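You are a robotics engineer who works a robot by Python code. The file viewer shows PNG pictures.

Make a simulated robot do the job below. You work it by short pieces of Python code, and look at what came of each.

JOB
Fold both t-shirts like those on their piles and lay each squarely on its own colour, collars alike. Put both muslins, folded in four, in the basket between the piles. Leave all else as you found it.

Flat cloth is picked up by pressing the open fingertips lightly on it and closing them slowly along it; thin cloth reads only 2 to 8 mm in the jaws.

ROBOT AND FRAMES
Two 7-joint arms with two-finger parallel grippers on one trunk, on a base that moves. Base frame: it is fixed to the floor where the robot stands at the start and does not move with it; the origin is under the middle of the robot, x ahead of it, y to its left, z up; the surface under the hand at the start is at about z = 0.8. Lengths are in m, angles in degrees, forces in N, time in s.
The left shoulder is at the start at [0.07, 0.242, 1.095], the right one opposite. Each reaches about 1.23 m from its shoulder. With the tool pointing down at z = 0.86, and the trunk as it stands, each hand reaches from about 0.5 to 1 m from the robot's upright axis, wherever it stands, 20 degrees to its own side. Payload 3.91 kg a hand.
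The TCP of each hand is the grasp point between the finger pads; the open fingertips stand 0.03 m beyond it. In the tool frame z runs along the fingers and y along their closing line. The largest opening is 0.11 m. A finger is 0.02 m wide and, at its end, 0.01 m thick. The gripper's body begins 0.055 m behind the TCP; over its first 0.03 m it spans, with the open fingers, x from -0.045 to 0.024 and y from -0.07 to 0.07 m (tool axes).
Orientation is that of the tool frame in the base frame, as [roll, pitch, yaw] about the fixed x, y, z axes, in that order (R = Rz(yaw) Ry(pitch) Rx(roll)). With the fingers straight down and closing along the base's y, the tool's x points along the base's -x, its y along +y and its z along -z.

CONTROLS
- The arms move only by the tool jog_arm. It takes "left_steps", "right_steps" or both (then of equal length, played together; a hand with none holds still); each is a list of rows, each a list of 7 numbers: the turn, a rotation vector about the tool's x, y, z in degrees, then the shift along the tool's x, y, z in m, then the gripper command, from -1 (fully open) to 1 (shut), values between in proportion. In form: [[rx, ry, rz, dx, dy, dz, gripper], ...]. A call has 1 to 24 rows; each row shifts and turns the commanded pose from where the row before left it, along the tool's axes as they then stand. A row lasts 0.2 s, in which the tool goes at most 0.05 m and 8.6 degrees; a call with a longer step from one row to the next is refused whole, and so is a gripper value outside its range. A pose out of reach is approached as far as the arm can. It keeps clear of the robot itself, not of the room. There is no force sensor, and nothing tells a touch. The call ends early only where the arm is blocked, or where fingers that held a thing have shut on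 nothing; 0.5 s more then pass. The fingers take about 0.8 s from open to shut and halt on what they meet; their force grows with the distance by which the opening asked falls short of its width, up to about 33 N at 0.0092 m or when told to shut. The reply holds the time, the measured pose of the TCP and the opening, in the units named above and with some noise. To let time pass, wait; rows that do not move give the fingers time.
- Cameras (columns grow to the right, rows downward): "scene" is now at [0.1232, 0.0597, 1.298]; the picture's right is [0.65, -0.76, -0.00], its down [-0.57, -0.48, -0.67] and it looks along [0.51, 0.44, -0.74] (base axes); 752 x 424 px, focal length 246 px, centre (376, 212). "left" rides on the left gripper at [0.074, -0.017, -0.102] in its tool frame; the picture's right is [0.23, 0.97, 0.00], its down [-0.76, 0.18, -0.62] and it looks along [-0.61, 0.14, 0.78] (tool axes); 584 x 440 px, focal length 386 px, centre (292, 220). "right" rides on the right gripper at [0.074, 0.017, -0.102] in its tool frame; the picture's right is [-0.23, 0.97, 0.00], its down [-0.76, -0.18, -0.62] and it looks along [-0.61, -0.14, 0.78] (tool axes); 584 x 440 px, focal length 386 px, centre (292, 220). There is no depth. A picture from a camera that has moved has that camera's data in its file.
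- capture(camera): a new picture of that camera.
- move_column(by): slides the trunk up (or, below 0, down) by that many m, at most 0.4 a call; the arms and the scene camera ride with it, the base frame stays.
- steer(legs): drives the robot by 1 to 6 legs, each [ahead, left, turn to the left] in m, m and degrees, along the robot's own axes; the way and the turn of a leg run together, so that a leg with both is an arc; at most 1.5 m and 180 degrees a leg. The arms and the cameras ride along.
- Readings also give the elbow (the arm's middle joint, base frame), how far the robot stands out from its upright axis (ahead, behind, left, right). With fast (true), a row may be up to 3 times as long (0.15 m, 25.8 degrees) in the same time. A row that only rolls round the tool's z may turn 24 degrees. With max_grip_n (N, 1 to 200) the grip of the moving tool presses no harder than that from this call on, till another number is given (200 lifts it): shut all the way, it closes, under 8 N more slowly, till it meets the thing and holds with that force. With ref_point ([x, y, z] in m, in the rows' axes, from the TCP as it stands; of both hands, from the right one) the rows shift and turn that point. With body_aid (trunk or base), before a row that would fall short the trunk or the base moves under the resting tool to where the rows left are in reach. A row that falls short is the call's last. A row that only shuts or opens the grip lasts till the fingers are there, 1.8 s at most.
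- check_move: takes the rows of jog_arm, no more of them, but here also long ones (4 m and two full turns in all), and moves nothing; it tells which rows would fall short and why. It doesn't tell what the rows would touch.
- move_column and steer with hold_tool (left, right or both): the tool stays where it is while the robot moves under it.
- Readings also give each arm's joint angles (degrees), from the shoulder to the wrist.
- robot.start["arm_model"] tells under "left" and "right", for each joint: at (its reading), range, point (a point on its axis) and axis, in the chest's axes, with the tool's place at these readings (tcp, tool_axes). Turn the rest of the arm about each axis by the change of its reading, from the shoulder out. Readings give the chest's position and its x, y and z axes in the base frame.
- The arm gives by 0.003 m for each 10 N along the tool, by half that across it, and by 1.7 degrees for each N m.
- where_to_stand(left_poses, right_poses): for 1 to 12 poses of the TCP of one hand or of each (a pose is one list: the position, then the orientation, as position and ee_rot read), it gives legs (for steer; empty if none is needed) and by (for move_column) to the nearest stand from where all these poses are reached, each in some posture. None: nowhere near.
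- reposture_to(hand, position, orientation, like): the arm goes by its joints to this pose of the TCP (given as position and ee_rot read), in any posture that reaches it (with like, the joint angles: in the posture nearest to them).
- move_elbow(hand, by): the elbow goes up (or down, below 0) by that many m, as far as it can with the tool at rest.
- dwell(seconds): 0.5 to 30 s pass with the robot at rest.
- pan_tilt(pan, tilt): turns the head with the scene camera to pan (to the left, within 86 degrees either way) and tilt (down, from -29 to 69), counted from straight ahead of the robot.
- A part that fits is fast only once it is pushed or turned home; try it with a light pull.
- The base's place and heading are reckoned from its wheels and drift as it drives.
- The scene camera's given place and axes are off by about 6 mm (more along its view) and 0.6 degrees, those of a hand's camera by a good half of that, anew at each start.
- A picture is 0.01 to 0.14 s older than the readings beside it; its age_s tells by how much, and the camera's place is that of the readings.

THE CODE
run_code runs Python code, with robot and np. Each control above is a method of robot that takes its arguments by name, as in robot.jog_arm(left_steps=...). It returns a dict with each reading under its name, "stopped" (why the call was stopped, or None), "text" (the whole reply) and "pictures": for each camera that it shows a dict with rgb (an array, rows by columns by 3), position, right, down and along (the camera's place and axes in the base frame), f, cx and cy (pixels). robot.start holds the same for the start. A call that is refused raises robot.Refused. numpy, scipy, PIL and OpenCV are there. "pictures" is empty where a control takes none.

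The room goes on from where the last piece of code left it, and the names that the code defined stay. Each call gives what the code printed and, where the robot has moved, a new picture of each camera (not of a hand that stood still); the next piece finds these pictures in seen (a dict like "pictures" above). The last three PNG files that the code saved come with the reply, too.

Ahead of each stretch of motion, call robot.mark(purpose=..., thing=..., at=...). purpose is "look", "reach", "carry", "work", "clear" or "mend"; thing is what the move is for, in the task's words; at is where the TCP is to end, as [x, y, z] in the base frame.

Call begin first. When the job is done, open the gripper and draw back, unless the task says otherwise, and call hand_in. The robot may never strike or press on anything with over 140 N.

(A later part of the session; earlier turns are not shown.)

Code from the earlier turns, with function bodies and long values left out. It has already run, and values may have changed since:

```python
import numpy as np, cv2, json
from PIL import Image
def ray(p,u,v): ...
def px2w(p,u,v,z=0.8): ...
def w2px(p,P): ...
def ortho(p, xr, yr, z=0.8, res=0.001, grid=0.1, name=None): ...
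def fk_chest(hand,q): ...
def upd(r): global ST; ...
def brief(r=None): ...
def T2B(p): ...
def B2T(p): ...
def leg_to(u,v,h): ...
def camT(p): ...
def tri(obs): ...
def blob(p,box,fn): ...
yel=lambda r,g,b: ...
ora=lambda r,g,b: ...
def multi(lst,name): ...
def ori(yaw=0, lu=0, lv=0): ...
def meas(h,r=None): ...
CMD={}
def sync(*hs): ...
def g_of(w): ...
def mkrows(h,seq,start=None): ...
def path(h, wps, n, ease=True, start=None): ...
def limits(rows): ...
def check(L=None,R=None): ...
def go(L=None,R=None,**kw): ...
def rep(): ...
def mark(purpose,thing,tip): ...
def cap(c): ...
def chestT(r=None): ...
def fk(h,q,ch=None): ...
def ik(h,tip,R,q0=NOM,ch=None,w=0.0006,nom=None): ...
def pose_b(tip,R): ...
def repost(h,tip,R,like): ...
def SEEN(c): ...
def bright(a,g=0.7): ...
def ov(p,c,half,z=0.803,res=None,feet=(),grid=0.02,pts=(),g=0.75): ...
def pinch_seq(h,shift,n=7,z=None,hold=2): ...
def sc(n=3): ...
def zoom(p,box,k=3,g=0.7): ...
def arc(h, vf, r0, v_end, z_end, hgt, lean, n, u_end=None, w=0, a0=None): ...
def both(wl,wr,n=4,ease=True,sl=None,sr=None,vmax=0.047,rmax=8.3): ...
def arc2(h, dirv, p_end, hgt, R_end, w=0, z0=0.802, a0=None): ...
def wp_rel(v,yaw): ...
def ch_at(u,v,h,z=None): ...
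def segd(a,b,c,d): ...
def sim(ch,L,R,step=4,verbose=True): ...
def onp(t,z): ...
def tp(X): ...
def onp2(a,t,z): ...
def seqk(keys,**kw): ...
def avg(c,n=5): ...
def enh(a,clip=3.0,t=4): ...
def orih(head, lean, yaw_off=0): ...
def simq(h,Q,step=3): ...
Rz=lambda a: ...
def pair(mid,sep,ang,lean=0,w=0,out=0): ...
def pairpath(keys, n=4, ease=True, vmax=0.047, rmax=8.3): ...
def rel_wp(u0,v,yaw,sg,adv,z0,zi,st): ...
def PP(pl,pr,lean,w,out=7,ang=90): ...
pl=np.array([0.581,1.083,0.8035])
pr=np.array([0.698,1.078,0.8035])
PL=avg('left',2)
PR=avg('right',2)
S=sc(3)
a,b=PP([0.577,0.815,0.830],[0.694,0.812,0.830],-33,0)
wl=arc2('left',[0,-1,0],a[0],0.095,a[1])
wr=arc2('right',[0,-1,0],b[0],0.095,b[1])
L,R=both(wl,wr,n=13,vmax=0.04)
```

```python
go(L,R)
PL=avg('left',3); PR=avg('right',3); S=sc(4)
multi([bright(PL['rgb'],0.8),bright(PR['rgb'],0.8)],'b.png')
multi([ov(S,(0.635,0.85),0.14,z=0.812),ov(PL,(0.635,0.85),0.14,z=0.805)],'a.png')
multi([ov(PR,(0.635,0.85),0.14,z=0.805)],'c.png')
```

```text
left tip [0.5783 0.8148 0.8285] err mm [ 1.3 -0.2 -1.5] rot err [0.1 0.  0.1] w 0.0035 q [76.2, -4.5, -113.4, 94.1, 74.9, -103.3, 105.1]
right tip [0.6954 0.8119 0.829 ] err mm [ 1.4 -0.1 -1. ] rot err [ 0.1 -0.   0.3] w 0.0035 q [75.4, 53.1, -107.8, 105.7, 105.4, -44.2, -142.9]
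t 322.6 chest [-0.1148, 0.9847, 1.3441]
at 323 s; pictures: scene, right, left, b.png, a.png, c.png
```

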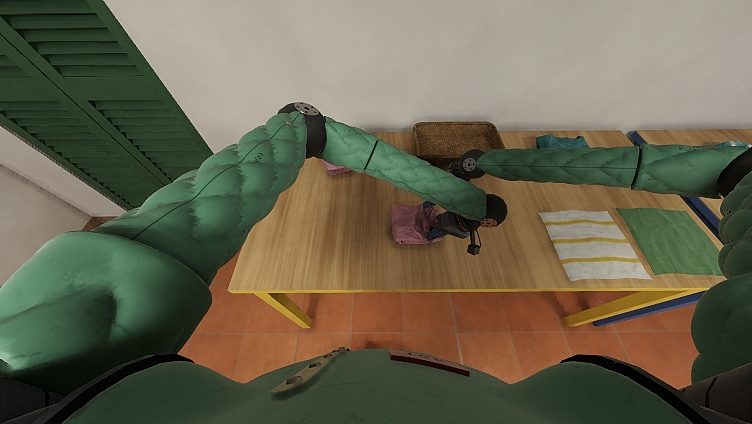

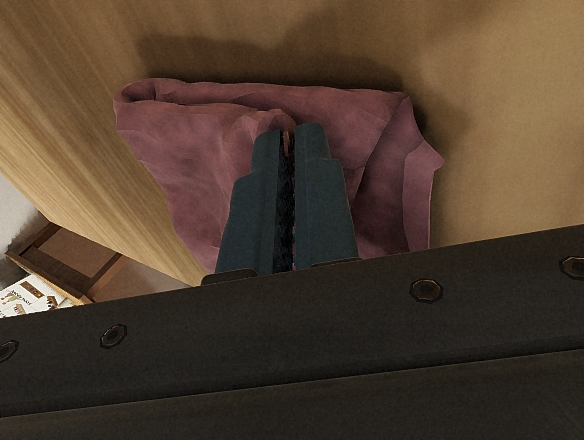

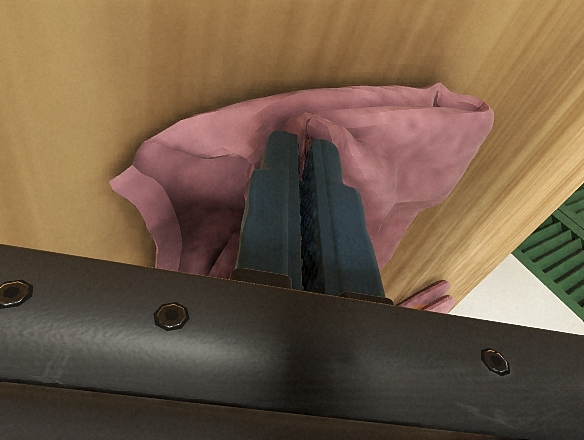

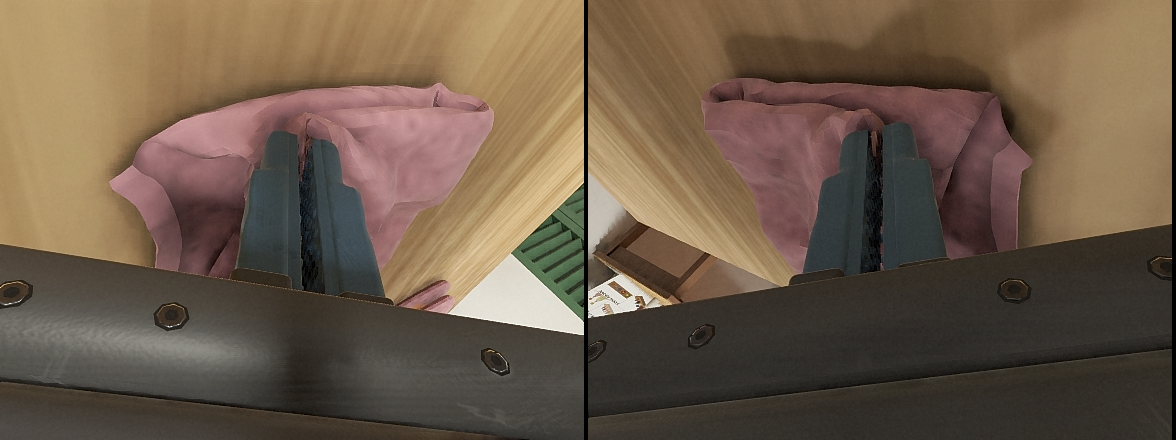

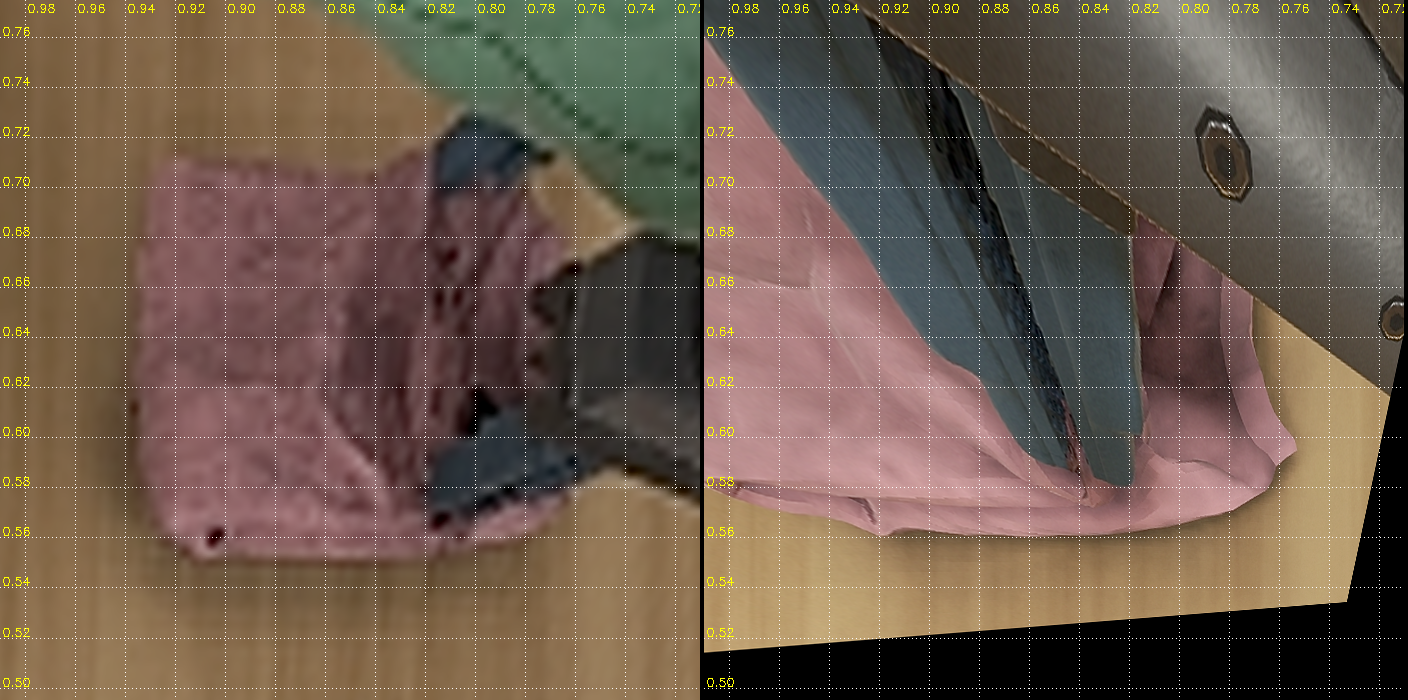

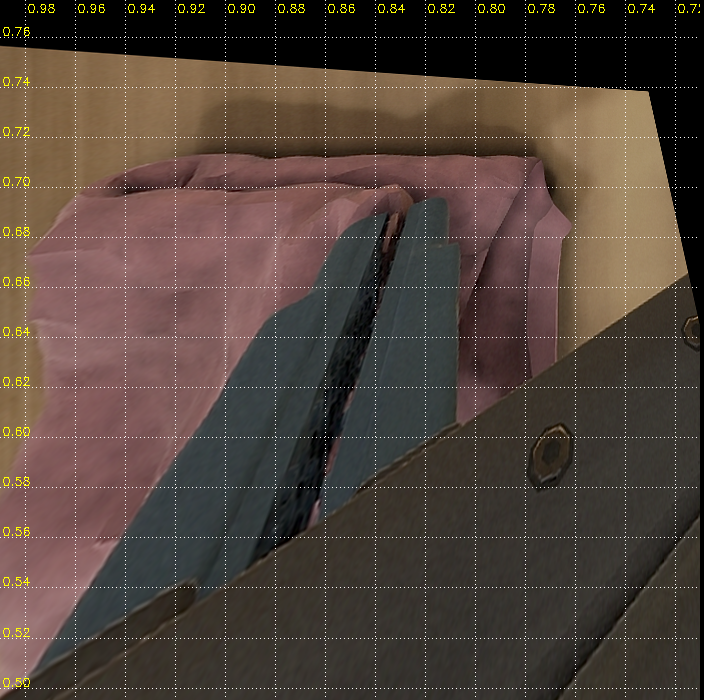

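```python
a1,b1=PP([0.576,0.803,0.821],[0.696,0.801,0.821],-14,0)
L,R=both([(1,*a1)],[(1,*b1)],n=4)
for i in range(1,5):
    k=i/4; w=0.046*k; lean=-14+9*k
    a,b=PP([0.576,0.803-w/2,0.821],[0.696,0.801-w/2,0.821],lean,w); L.append(a); R.append(b)
if check(L,R): go(L,R)
PL=avg('left',3); PR=avg('right',3); S=sc(4)
multi([bright(PL['rgb'],0.7),bright(PR['rgb'],0.7)],'b.png')
multi([ov(PL,(0.6,0.80),0.08,z=0.803,feet=[(*CMD['left'],0.046)]),ov(PR,(0.68,0.80),0.08,z=0.803,feet=[(*CMD['right'],0.046)])],'a.png')
multi([ov(S,(0.635,0.85),0.14,z=0.812)],'c.png')
```

```text
left 8 rows, max step [0.005 6.409]
right 8 rows, max step [0.005 6.409]
every row is in reach
left tip [0.5778 0.78   0.8197] err mm [ 1.8  0.  -1.3] rot err [ 0.4 -0.1  0.5] w 0.0456 q [73.6, 4.0, -108.3, 102.8, 63.0, -82.7, 106.3]
right tip [0.697  0.7787 0.8202] err mm [ 1.   0.7 -0.8] rot err [0.5 0.2 0.3] w 0.0456 q [85.7, 45.8, -118.9, 107.4, 85.8, -59.1, -119.8]
t 324.8 chest [-0.1146, 0.9863, 1.3444]
at 325 s; pictures: scene, right, left, b.png, a.png, c.png
```

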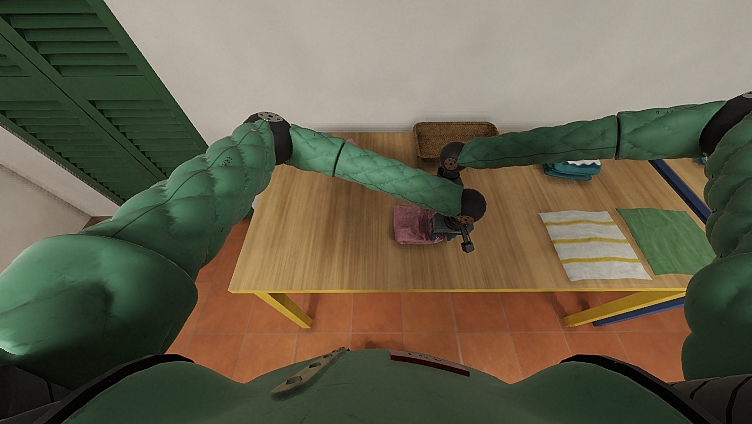

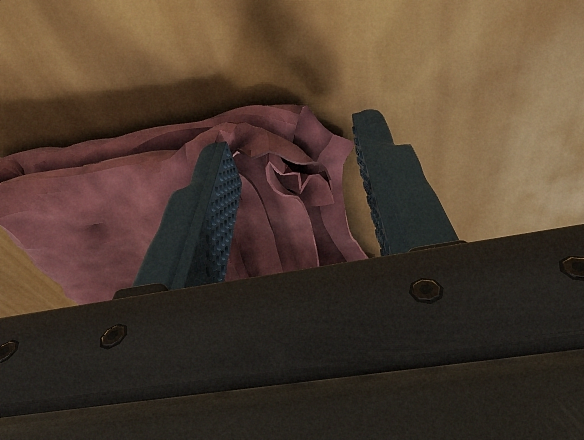

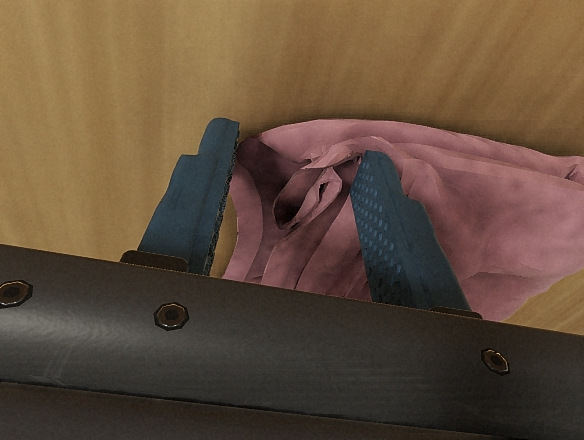

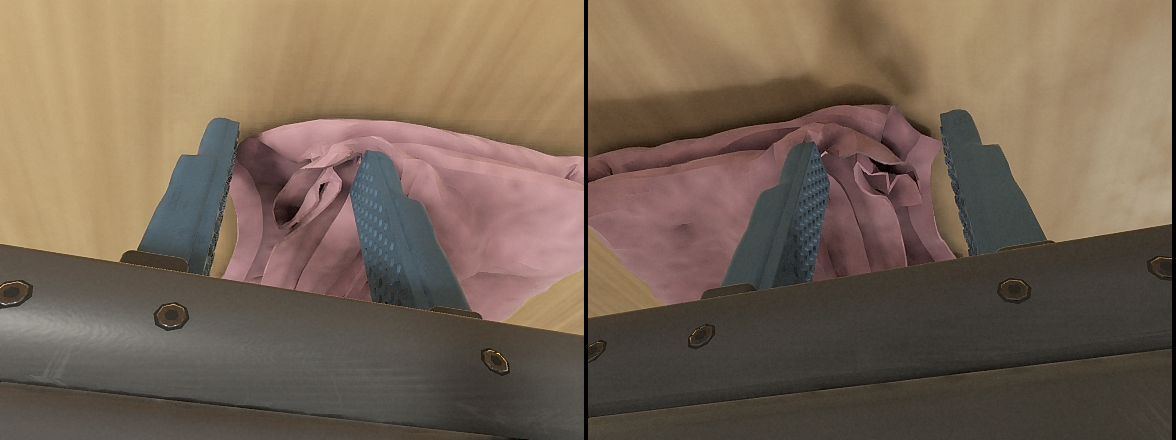

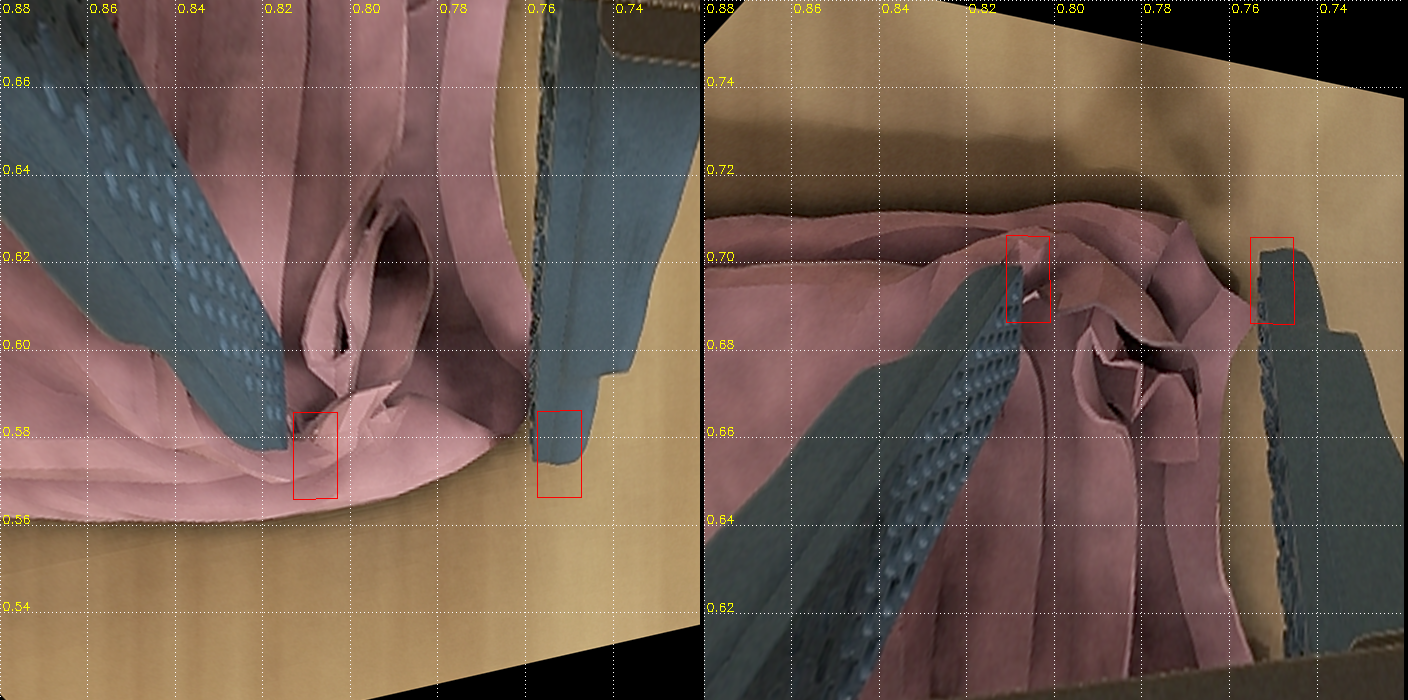

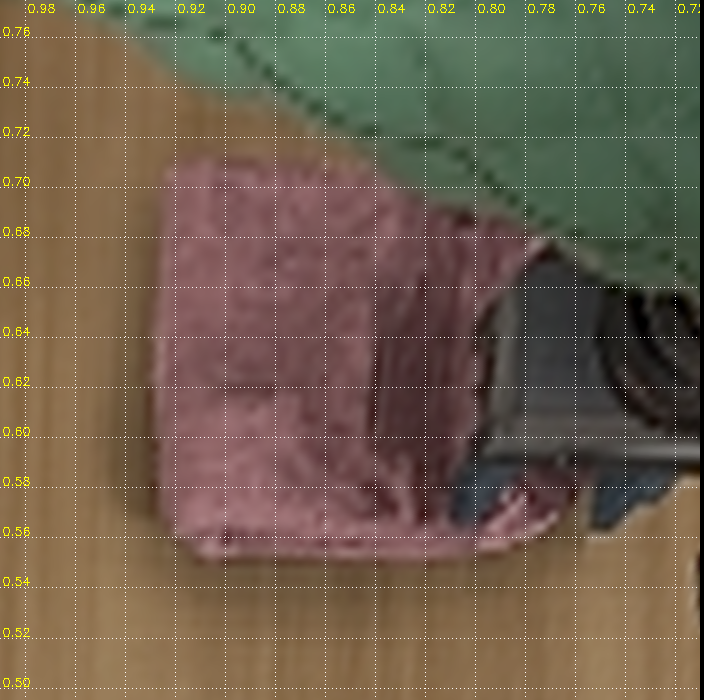

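```python
mark('reach','folded pink t-shirt, at its shoulders',[0.578,0.797,0.803])
vl,vr=0.804,0.802; w0=0.051
a,b=PP([0.578,vl-w0/2,0.8045],[0.696,vr-w0/2,0.8045],-10,w0)
a0,b0=PP([0.577,vl-w0/2,0.817],[0.696,vr-w0/2,0.817],-6,w0)
L,R=both([(0.4,*a0),(1,*a)],[(0.4,*b0),(1,*b)],n=4)
L+=[L[-1]]; R+=[R[-1]]
for i in range(1,9):
    k=i/8; lean=-10-7*k; w=w0*(1-k); we=max(w,0.011)
    z=0.8003+(we/2)*np.sin(np.radians(-lean))
    a,b=PP([0.578,vl-we/2+0.002*k,z],[0.696,vr-we/2+0.002*k,z],lean,w); L.append(a); R.append(b)
L+=[L[-1]]*2; R+=[R[-1]]*2
if check(L,R):
    go(L,R)
    mark('carry','folded pink t-shirt to the pink pile',[1.01,1.16,0.86])
    a,b=PP([0.578,0.806,0.842],[0.696,0.804,0.842],-15,0)
    L,R=both([(1,*a)],[(1,*b)],n=3); go(L,R)
PL=avg('left',3); PR=avg('right',3); S=sc(4)
multi([bright(PL['rgb'],0.7),bright(PR['rgb'],0.7)],'b.png')
Image.fromarray(zoom(S,(360,160,520,270),6)).save('a.png')
```

```text
left 15 rows, max step [0.007 2.249]
right 15 rows, max step [0.007 2.249]
every row is in reach
left tip [0.5793 0.7984 0.8066] err mm [ 1.3 -2.1  4.7] rot err [ 0.  -0.5  0. ] w 0.0086 q [74.5, 0.4, -111.4, 98.6, 67.1, -90.2, 105.5]
right tip [0.6972 0.7975 0.8052] err mm [ 1.2 -1.   3.3] rot err [-0.1  0.   0.2] w 0.0086 q [81.2, 47.9, -115.5, 105.5, 91.7, -50.6, -127.6]
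t 328.2 chest [-0.1169, 0.9847, 1.3447]
left tip [0.5794 0.8056 0.8404] err mm [ 1.4 -0.4 -1.6] rot err [ 0.3 -0.3  0.2] w 0.0043 q [76.0, 2.5, -109.1, 102.5, 68.0, -91.1, 106.1]
right tip [0.6964 0.8034 0.8407] err mm [ 0.4 -0.6 -1.3] rot err [ 0.  -0.1 -0. ] w 0.0043 q [83.8, 48.4, -114.8, 108.6, 90.6, -54.1, -123.9]
t 329.5 chest [-0.1143, 0.9856, 1.3446]
at 330 s; pictures: scene, right, left, b.png, a.png
```

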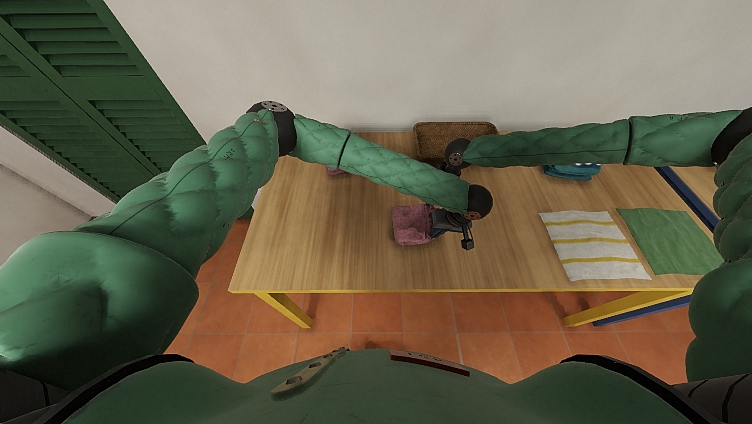

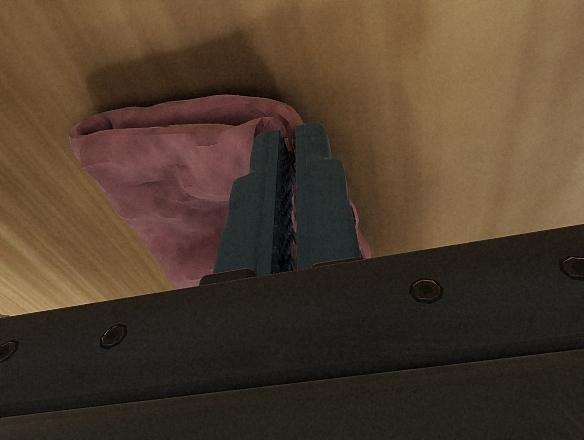

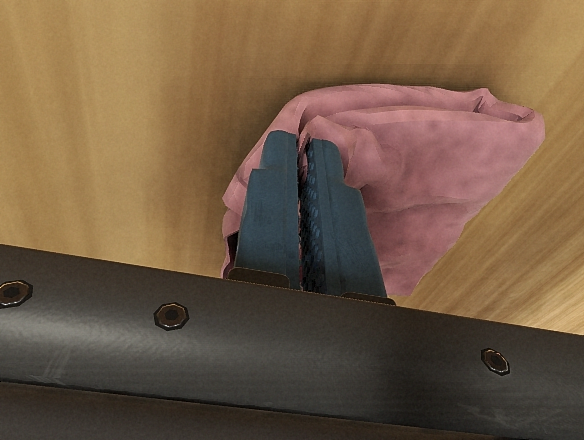

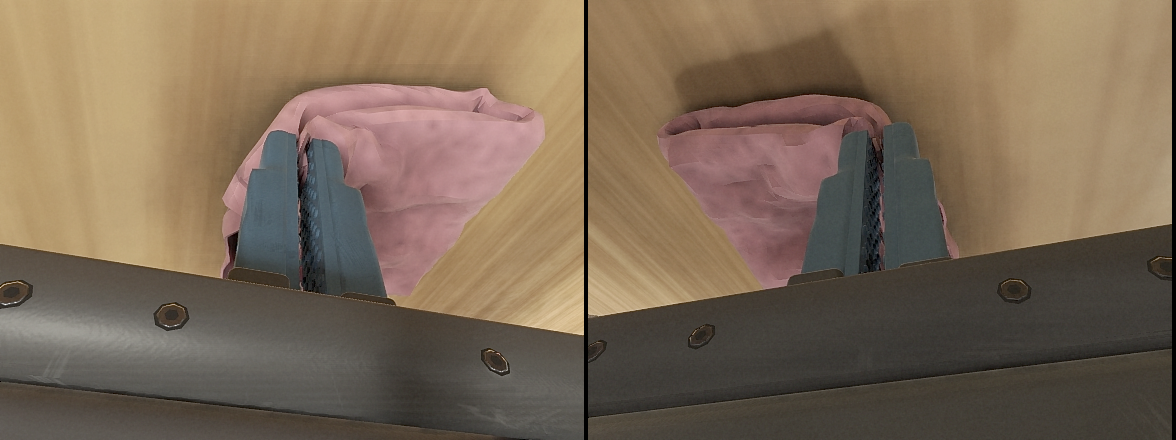

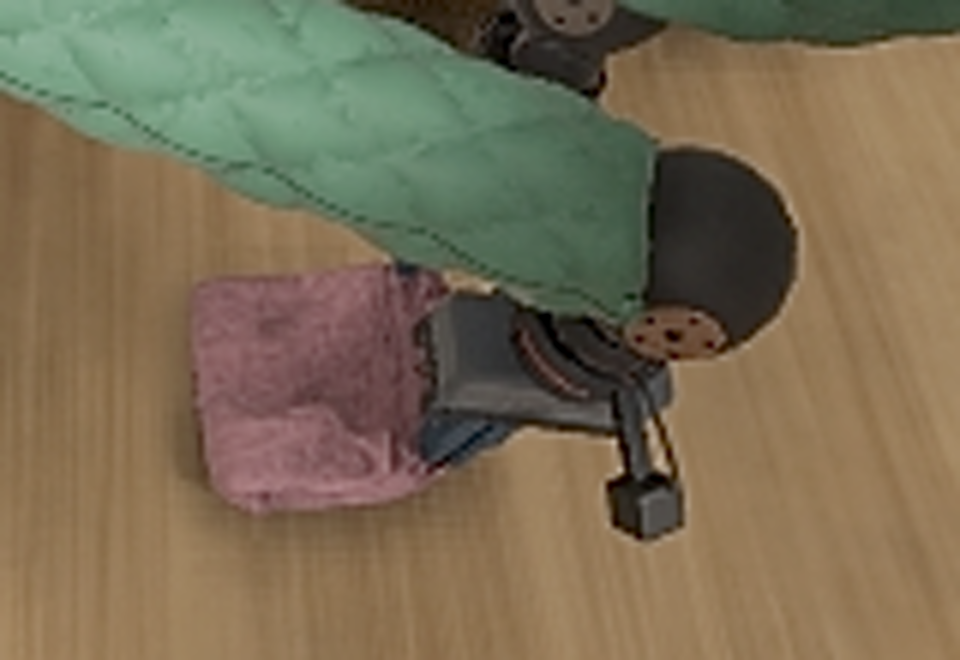

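```python
print({k:ST[k] for k in ST if 'out' in k or 'robot' in k})
keys=[(0,0.637,0.805,0.842,0.118,90,-15,0,7),(0.25,0.637,0.865,0.915,0.118,90,-5,0,7),(0.5,0.65,0.925,0.965,0.118,78,0,0,7),(1,0.75,0.98,1.0,0.118,19,0,0,7)]
L,R=pairpath(keys,n=14,vmax=0.035,rmax=8)
print(len(L)); d,e,qs=sim(chestT(),L,R,step=3); print(d,e); check(L,R)
for du,dv,h in [(0.08,0.12,0),(0.06,0.1,8),(0.1,0.1,0),(0.05,0.12,0)]:
    ch=ch_at(-0.135+du,0.983+dv,h)
    out=[]
    for lean in (0,20):
        Q=pair([1.01,1.155,0.85],0.118,19,lean,0,7)
        for hh,q in zip(('left','right'),Q):
            qq,e,er=ik(hh,q[0],q[1],q0=qs[hh],nom=qs[hh],ch=ch); out.append((hh,lean,round(e,4),qq.round()))
    print(du,dv,h); [print('  ',o) for o in out]
print(chestT()[0])
```

```text
{"left joints allow a turn about the tool's z of": [280.0, -80.0], "right joints allow a turn about the tool's z of": [300.0, -40.0], 'robot x, y, heading': [-0.1274, 0.9856, 9.1], 'stands out': [0.78, 0.27, 0.32, 0.72]}
19
0 0.154 [  76.    4. -108.  104.   68.  -90.  105.] [  84.   47. -115.  108.   91.  -56. -122.]
3 0.157 [  78.    9. -106.  110.   67.  -88.  106.] [  88.   44. -115.  110.   90.  -60. -117.]
6 0.163 [  80.   17. -104.  118.   67.  -85.  104.] [  92.   38. -115.  111.   91.  -67. -109.]
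9 0.17 [  81.   28. -100.  124.   68.  -81.   84.] [  94.   34. -113.  109.   94.  -70.  -93.]
12 0.17 [ 82.  35. -98. 123.  72. -79.  53.] [  95.   33. -111.  107.   95.  -70.  -73.]
15 0.17 [ 82.  38. -95. 117.  77. -77.  23.] [  95.   34. -110.  105.   95.  -68.  -54.]
18 0.17 [ 82.  38. -94. 112.  80. -77.   4.] [  95.   34. -110.  105.   94.  -67.  -41.]
0.154 0.0
left 19 rows, max step [0.03  7.902]
right 19 rows, max step [0.025 7.902]
every row is in reach
0.08 0.12 0
   ('left', 0, np.float64(0.0), array([ 74.,  13., -89.,  41.,  87., -71., -44.]))
   ('right', 0, np.float64(0.0186), array([  76.,   -8., -101.,    8.,  104.,  -73.,  -94.]))
   ('left', 20, np.float64(0.018), array([ 74.,  -1., -82.,   8.,  95., -88., -64.]))
   ('right', 20, np.float64(0.0672), array([  76.,   -8., -103.,    8.,  104.,  -86.,  -93.]))
0.06 0.1 8
   ('left', 0, np.float64(0.0062), array([ 74.,  -9., -86.,   8.,  88., -72., -63.]))
   ('right', 0, np.float64(0.0112), array([  76.,   -0., -100.,    8.,  105.,  -73.,  -94.]))
   ('left', 20, np.float64(0.0517), array([ 75.,  -8., -84.,   8.,  94., -84., -64.]))
   ('right', 20, np.float64(0.0601), array([  76.,   -1., -101.,    8.,  105.,  -87.,  -92.]))
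0.1 0.1 0
   ('left', 0, np.float64(0.0), array([ 74.,  18., -90.,  48.,  86., -71., -41.]))
   ('right', 0, np.float64(0.0088), array([  76.,   -9., -101.,    8.,  104.,  -74.,  -93.]))
   ('left', 20, np.float64(0.0046), array([ 74.,   1., -81.,   8.,  94., -89., -65.]))
   ('right', 20, np.float64(0.0578), array([  76.,   -9., -102.,    8.,  104.,  -87.,  -92.]))
0.05 0.12 0
   ('left', 0, np.float64(0.0001), array([ 74.,   7., -87.,  26.,  88., -72., -52.]))
   ('right', 0, np.float64(0.0378), array([  76.,   -7., -100.,    8.,  103.,  -70.,  -95.]))
   ('left', 20, np.float64(0.0368), array([ 74.,  -1., -81.,   8.,  94., -85., -64.]))
   ('right', 20, np.float64(0.0858), array([  77.,   -8., -103.,    8.,  104.,  -84.,  -93.]))
[0.0534 0.9908 1.3446]
at 330 s; pictures: scene
```

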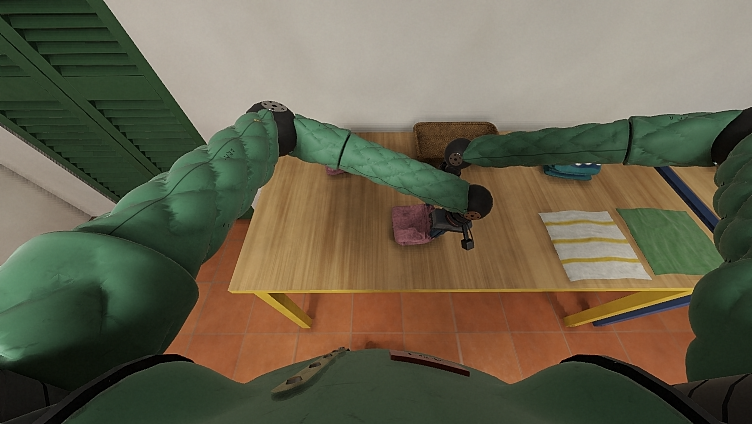

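```python
for du,dv,h in [(0,0,0),(0.0,0.12,0),(0.05,0.10,0),(0.04,0.06,8),(0.04,0.0,10)]:
    ch=ch_at(0.04+du,0.993+dv,h)
    out=[]
    for lean in (0,20):
        Q=pair([1.01,1.155,0.85],0.118,19,lean,0,7)
        for hh,q in zip(('left','right'),Q):
            qq,e,er=ik(hh,q[0],q[1],q0=qs[hh],nom=qs[hh],ch=ch); out.append((hh,lean,round(e,4),qq.round()))
    print(du,dv,h); [print('  ',o) for o in out]
keys2=keys+[(1.5,0.88,1.11,0.985,0.118,19,0,0,7),(1.8,0.95,1.135,0.93,0.118,19,10,0,7),(2.0,1.01,1.155,0.852,0.118,19,20,0,7)]
L2,R2=pairpath(keys2,n=14,vmax=0.035,rmax=8)
print(len(L2)); print(sim(chestT(),L2,R2,step=3)[:2]); check(L2,R2)
```

```text
0 0 0
   ('left', 0, np.float64(0.0), array([ 73.,  33., -92.,  68.,  85., -69., -35.]))
   ('right', 0, np.float64(0.0), array([  78.,   -2., -105.,   37.,  102.,  -70.,  -72.]))
   ('left', 20, np.float64(0.0), array([ 72.,  25., -86.,  49.,  99., -86., -49.]))
   ('right', 20, np.float64(0.0286), array([  75.,  -15., -102.,    8.,  104.,  -90.,  -86.]))
0.0 0.12 0
   ('left', 0, np.float64(0.0), array([ 74.,  24., -92.,  66.,  83., -70., -28.]))
   ('right', 0, np.float64(0.0), array([  80.,   10., -106.,   48.,  102.,  -68.,  -73.]))
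   ('left', 20, np.float64(0.0), array([ 72.,  17., -86.,  48.,  98., -85., -43.]))
   ('right', 20, np.float64(0.0076), array([  75.,   -9., -102.,    8.,  104.,  -93.,  -92.]))
0.05 0.1 0
   ('left', 0, np.float64(0.0), array([ 74.,  30., -93.,  77.,  81., -69., -23.]))
   ('right', 0, np.float64(0.0), array([  81.,   14., -108.,   60.,   99.,  -66.,  -64.]))
   ('left', 20, np.float64(0.0), array([ 71.,  25., -88.,  62.,  98., -83., -37.]))
   ('right', 20, np.float64(0.0), array([  78.,    2., -106.,   36.,  108.,  -89.,  -77.]))
0.04 0.06 8
   ('left', 0, np.float64(0.0), array([ 74.,  21., -93.,  69.,  82., -71., -31.]))
   ('right', 0, np.float64(0.0), array([  82.,   21., -108.,   64.,   99.,  -64.,  -60.]))
   ('left', 20, np.float64(0.0), array([ 72.,  14., -87.,  51.,  97., -86., -44.]))
   ('right', 20, np.float64(0.0), array([  79.,   11., -106.,   42.,  109.,  -87.,  -72.]))
0.04 0.0 10
   ('left', 0, np.float64(0.0), array([ 74.,  22., -92.,  67.,  83., -71., -35.]))
   ('right', 0, np.float64(0.0), array([  82.,   18., -108.,   62.,   99.,  -64.,  -58.]))
   ('left', 20, np.float64(0.0), array([ 72.,  15., -87.,  49.,  97., -87., -49.]))
   ('right', 20, np.float64(0.0), array([  78.,    8., -105.,   38.,  109.,  -87.,  -71.]))
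60
0 0.153 [  76.    4. -109.  103.   68.  -90.  105.] [  84.   47. -115.  108.   91.  -55. -123.]
3 0.155 [  77.    6. -108.  106.   68.  -89.  105.] [  86.   46. -115.  109.   90.  -58. -120.]
6 0.157 [  78.    9. -107.  109.   67.  -88.  106.] [  87.   44. -115.  110.   90.  -60. -117.]
9 0.159 [  78.   12. -105.  113.   67.  -87.  105.] [  89.   42. -115.  110.   90.  -63. -114.]
12 0.161 [  79.   15. -104.  116.   67.  -86.  105.] [  91.   39. -115.  111.   90.  -66. -111.]
15 0.165 [  80.   20. -103.  120.   67.  -84.  101.] [  93.   36. -114.  111.   91.  -68. -105.]
18 0.169 [  81.   26. -101.  123.   68.  -82.   91.] [  94.   34. -113.  110.   93.  -70.  -97.]
21 0.17 [  82.   30. -100.  124.   69.  -80.   74.] [  94.   34. -112.  109.   94.  -70.  -86.]
24 0.17 [ 82.  35. -97. 122.  73. -78.  44.] [  95.   36. -111.  108.   94.  -69.  -65.]
27 0.17 [ 82.  38. -95. 116.  78. -77.  14.] [  95.   36. -110.  107.   94.  -68.  -45.]
30 0.17 [ 82.  39. -94. 111.  80. -76.   3.] [  95.   33. -110.  103.   95.  -68.  -42.]
33 0.17 [ 81.  41. -93. 107.  82. -76.  -4.] [  93.   27. -108.   95.   96.  -68.  -44.]
36 0.17 [ 81.  43. -93. 102.  83. -75. -11.] [  92.   21. -107.   86.   98.  -69.  -46.]
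39 0.17 [ 81.  43. -92.  97.  84. -75. -17.] [  91.   16. -107.   79.   99.  -70.  -49.]
42 0.17 [ 80.  42. -92.  91.  87. -75. -22.] [  89.   12. -106.   71.  101.  -72.  -54.]
45 0.17 [ 78.  40. -91.  84.  91. -77. -27.] [  87.    8. -106.   61.  105.  -76.  -59.]
48 0.17 [ 77.  37. -91.  77.  94. -78. -32.] [  84.    3. -106.   50.  107.  -80.  -65.]
51 0.17 [ 76.  34. -90.  69.  97. -80. -37.] [  82.   -3. -106.   37.  108.  -84.  -72.]
54 0.17 [ 75.  31. -90.  62.  99. -81. -42.] [  77.  -15. -107.    9.  109.  -90.  -86.]
57 0.173 [ 73.  28. -90.  54. 101. -83. -47.] [  76.  -16. -107.    8.  109.  -89.  -86.]
59 0.178 [ 73.  25. -90.  48. 102. -85. -50.] [  75.  -16. -107.    8.  108.  -89.  -86.]
(np.float64(0.153), np.float64(0.0345))
left 60 rows, max step [0.021 7.907]
right 60 rows, max step [0.021 7.907]
right hand would fall short: row 23, 24 (row 23: the arm is stretched; short by 0.021 m and 2.0 degrees; no clear posture reaches the last pose from here; it does with the base 0.1 m ahead and 0.0 to the left and the trunk moved by -0.3; with body_aid the robot looks for a place from which the rows are in reach)
at 330 s; pictures: scene
```

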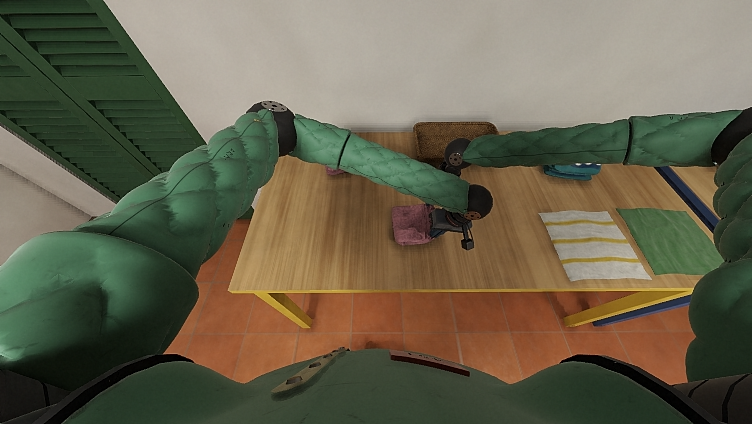

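```python
keys=[(0,0.637,0.805,0.842,0.118,90,-15,0,7),(0.25,0.637,0.862,0.915,0.118,90,-5,0,7),(0.48,0.65,0.915,0.962,0.118,76,0,0,7),(1,0.785,0.935,1.0,0.118,9,0,0,7)]
L,R=pairpath(keys,n=14,vmax=0.035,rmax=8.2)
print(len(L),sim(chestT(),L,R,step=3,verbose=False)[:2])
if check(L,R):
    if go(L,R):
        leg=leg_to(0.085,1.02,9.4); print(leg)
        r=upd(robot.steer(legs=[leg])); print(r['stopped']); sync(); rep()
PL=avg('left',3); PR=avg('right',3); S=sc(4)
multi([bright(PL['rgb'],0.7),bright(PR['rgb'],0.7)],'b.png')
multi([ov(PL,(0.93,1.12),0.16,z=0.838),ov(PR,(0.93,1.12),0.16,z=0.838)],'a.png')
Image.fromarray(zoom(S,(280,80,480,230),6)).save('c.png')
```

```text
21 (np.float64(0.153), np.float64(0.0))
left 21 rows, max step [0.03  7.921]
right 21 rows, max step [0.022 7.921]
every row is in reach
left tip [0.7759 0.994  1.0002] err mm [0.2 0.8 0.2] rot err [ 0.2 -0.4  0.3] w 0.0043 q [90.0, 31.1, -103.0, 105.3, 86.2, -70.3, -5.5]
right tip [0.7946 0.8771 0.9998] err mm [ 0.4  0.3 -0.2] rot err [ 0.2 -0.3 -0. ] w 0.0039 q [97.3, 38.4, -112.7, 104.8, 94.7, -64.8, -35.8]
t 334.9 chest [-0.114, 0.9899, 1.3453]
[0.046419539629657024, 0.02358456367343075, 10.000000000000002]
None
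left tip [0.8107 1.1511 0.9987] err mm [0. 0. 0.] rot err [0. 0. 0.] w 0.0043 q [89.9, 31.1, -103.0, 105.2, 86.2, -70.3, -5.6]
right tip [0.8494 1.0394 0.9984] err mm [0. 0. 0.] rot err [0. 0. 0.] w 0.0039 q [97.2, 38.3, -112.7, 104.6, 94.9, -65.0, -36.1]
t 336.8 chest [-0.0745, 1.0284, 1.3452]
at 337 s; pictures: scene, right, left, b.png, a.png, c.png
```

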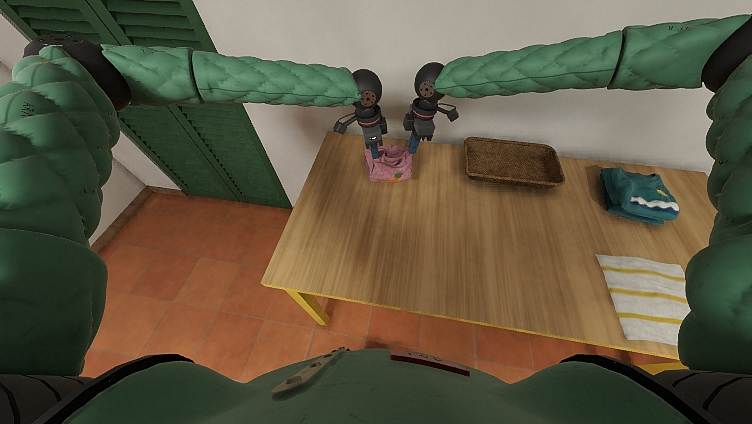

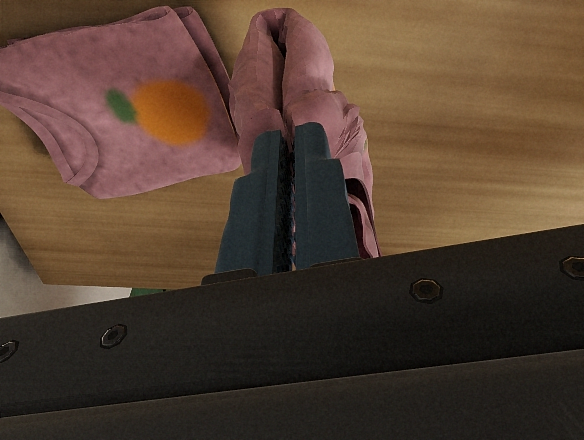

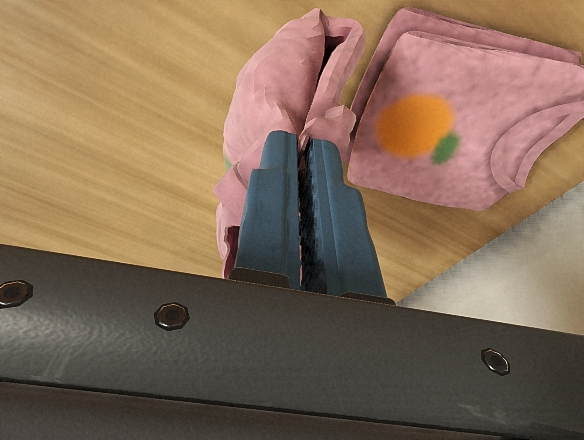

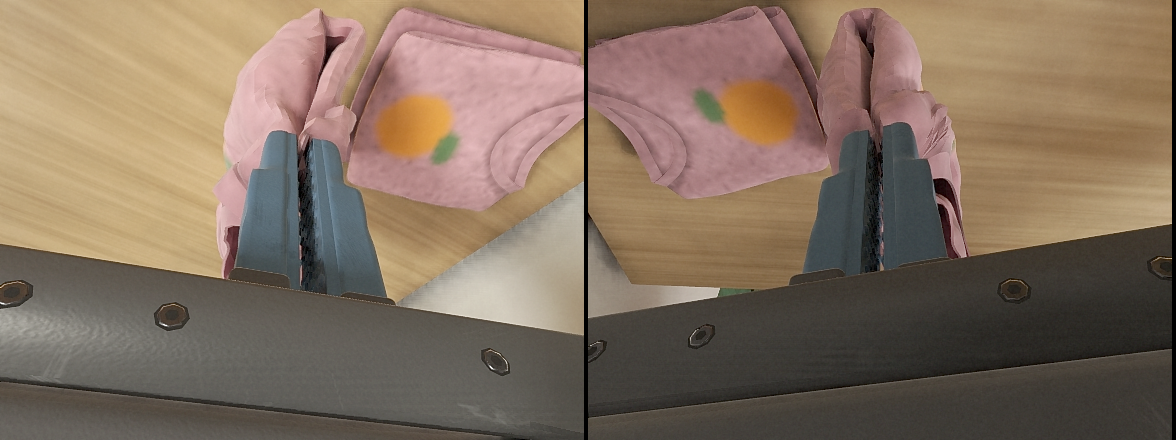

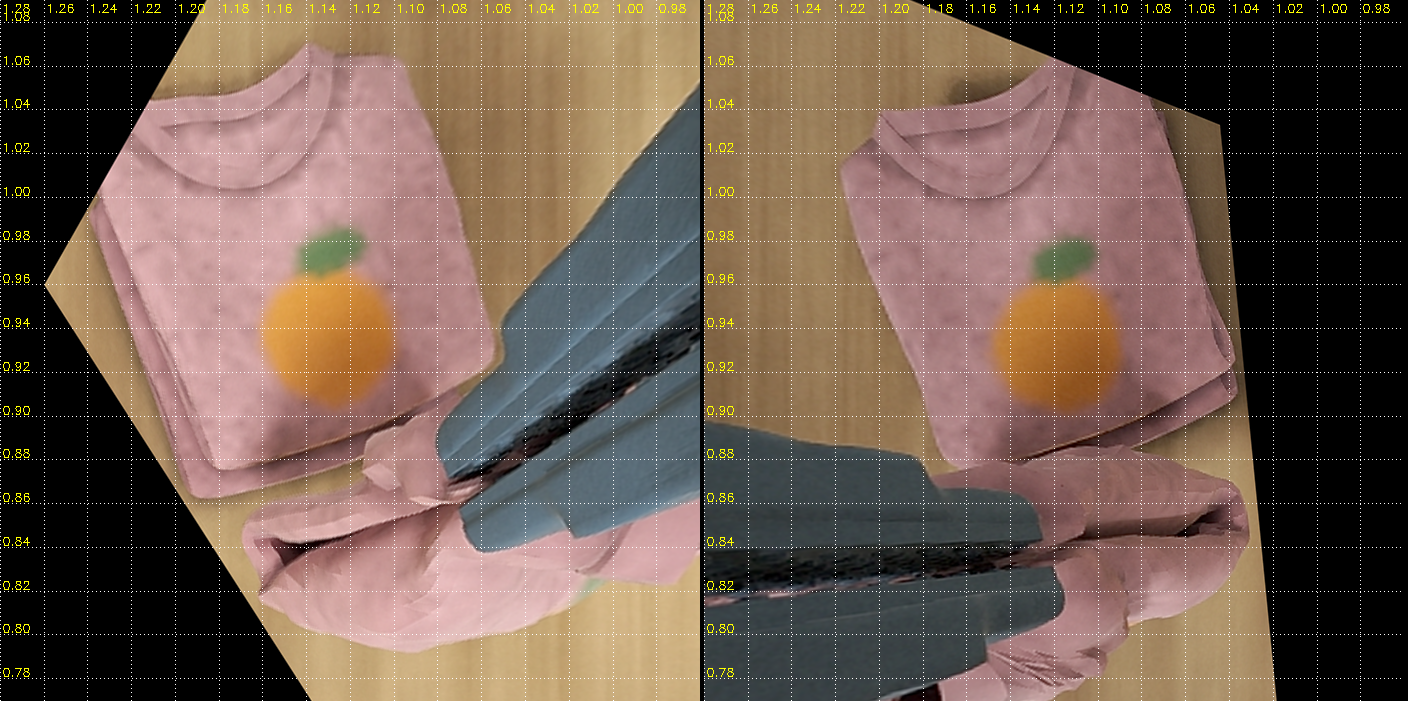

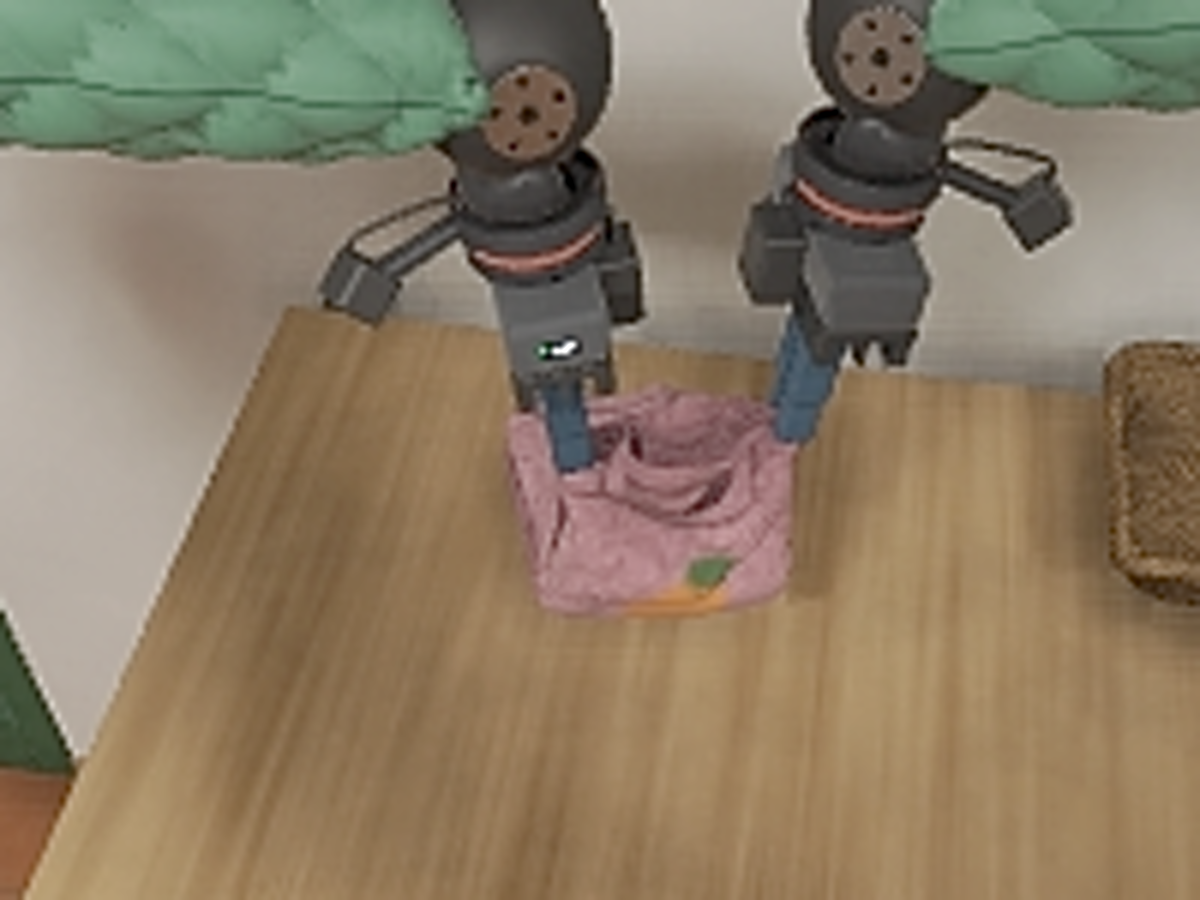

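```python
def blob(p,kind):
    hsv=cv2.cvtColor(p['rgb'],cv2.COLOR_RGB2HSV).astype(int)
    if kind=='orange': m=(hsv[...,0]>8)&(hsv[...,0]<22)&(hsv[...,1]>170)
    else: m=(hsv[...,0]>30)&(hsv[...,0]<75)&(hsv[...,1]>50)&(hsv[...,2]>30)
    m[230:]=0
    n,lab,st,c=cv2.connectedComponentsWithStats(m.astype(np.uint8)); o=np.argsort(-st[1:,4])[:3]+1
    return [(c[i].round(1),st[i,4]) for i in o]
for k in ('orange','green'): print(k,blob(PL,k),blob(PR,k))
print('leaf',tri([(PL,(445,148)),(PR,(121,105))]))
print('orange',tri([(PL,(414,126)),(PR,(171,112))]))
print('NR',tri([(PL,(348,186)),(PR,(167,6))]))
print('NL',tri([(PL,(407,31)),(PR,(241,169))]))
print(PL['position'],PR['position'])
multi([zoom(PL,(200,0,584,230),3)],'a.png'); multi([zoom(PR,(0,0,384,230),3)],'b.png')
multi([enh(zoom(S,(350,130,430,195),12),2)],'c.png')
```

```text
orange [(array([412.3, 125.7]), np.int32(3333)), (array([322.,  12.]), np.int32(1)), (array([349., 107.]), np.int32(1))] [(array([171.6, 111. ]), np.int32(3630)), (array([559. , 228.1]), np.int32(17)), (array([576. , 225.3]), np.int32(15))]
green [(array([445. , 148.8]), np.int32(385)), (array([227.9, 164.3]), np.int32(11))] [(array([120.5, 106.4]), np.int32(443))]
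leaf (array([0.9803, 1.1247, 0.824 ]), [array([-4. , -1.9]), array([-4.3,  2.1])])
orange (array([0.9393, 1.1264, 0.8257]), [array([-4.2, -1.8]), array([-4.2,  1.9])])
NR (array([0.9323, 1.0426, 0.8282]), [array([-3.9, -1.5]), array([-5.5,  2.2])])
NL (array([0.8789, 1.1807, 0.8266]), [array([-3.9, -1.4]), array([-2.8,  1.2])])
[0.7614 1.2275 1.1228] [0.8601 0.9467 1.1214]
at 337 s; pictures: a.png, b.png, c.png
```

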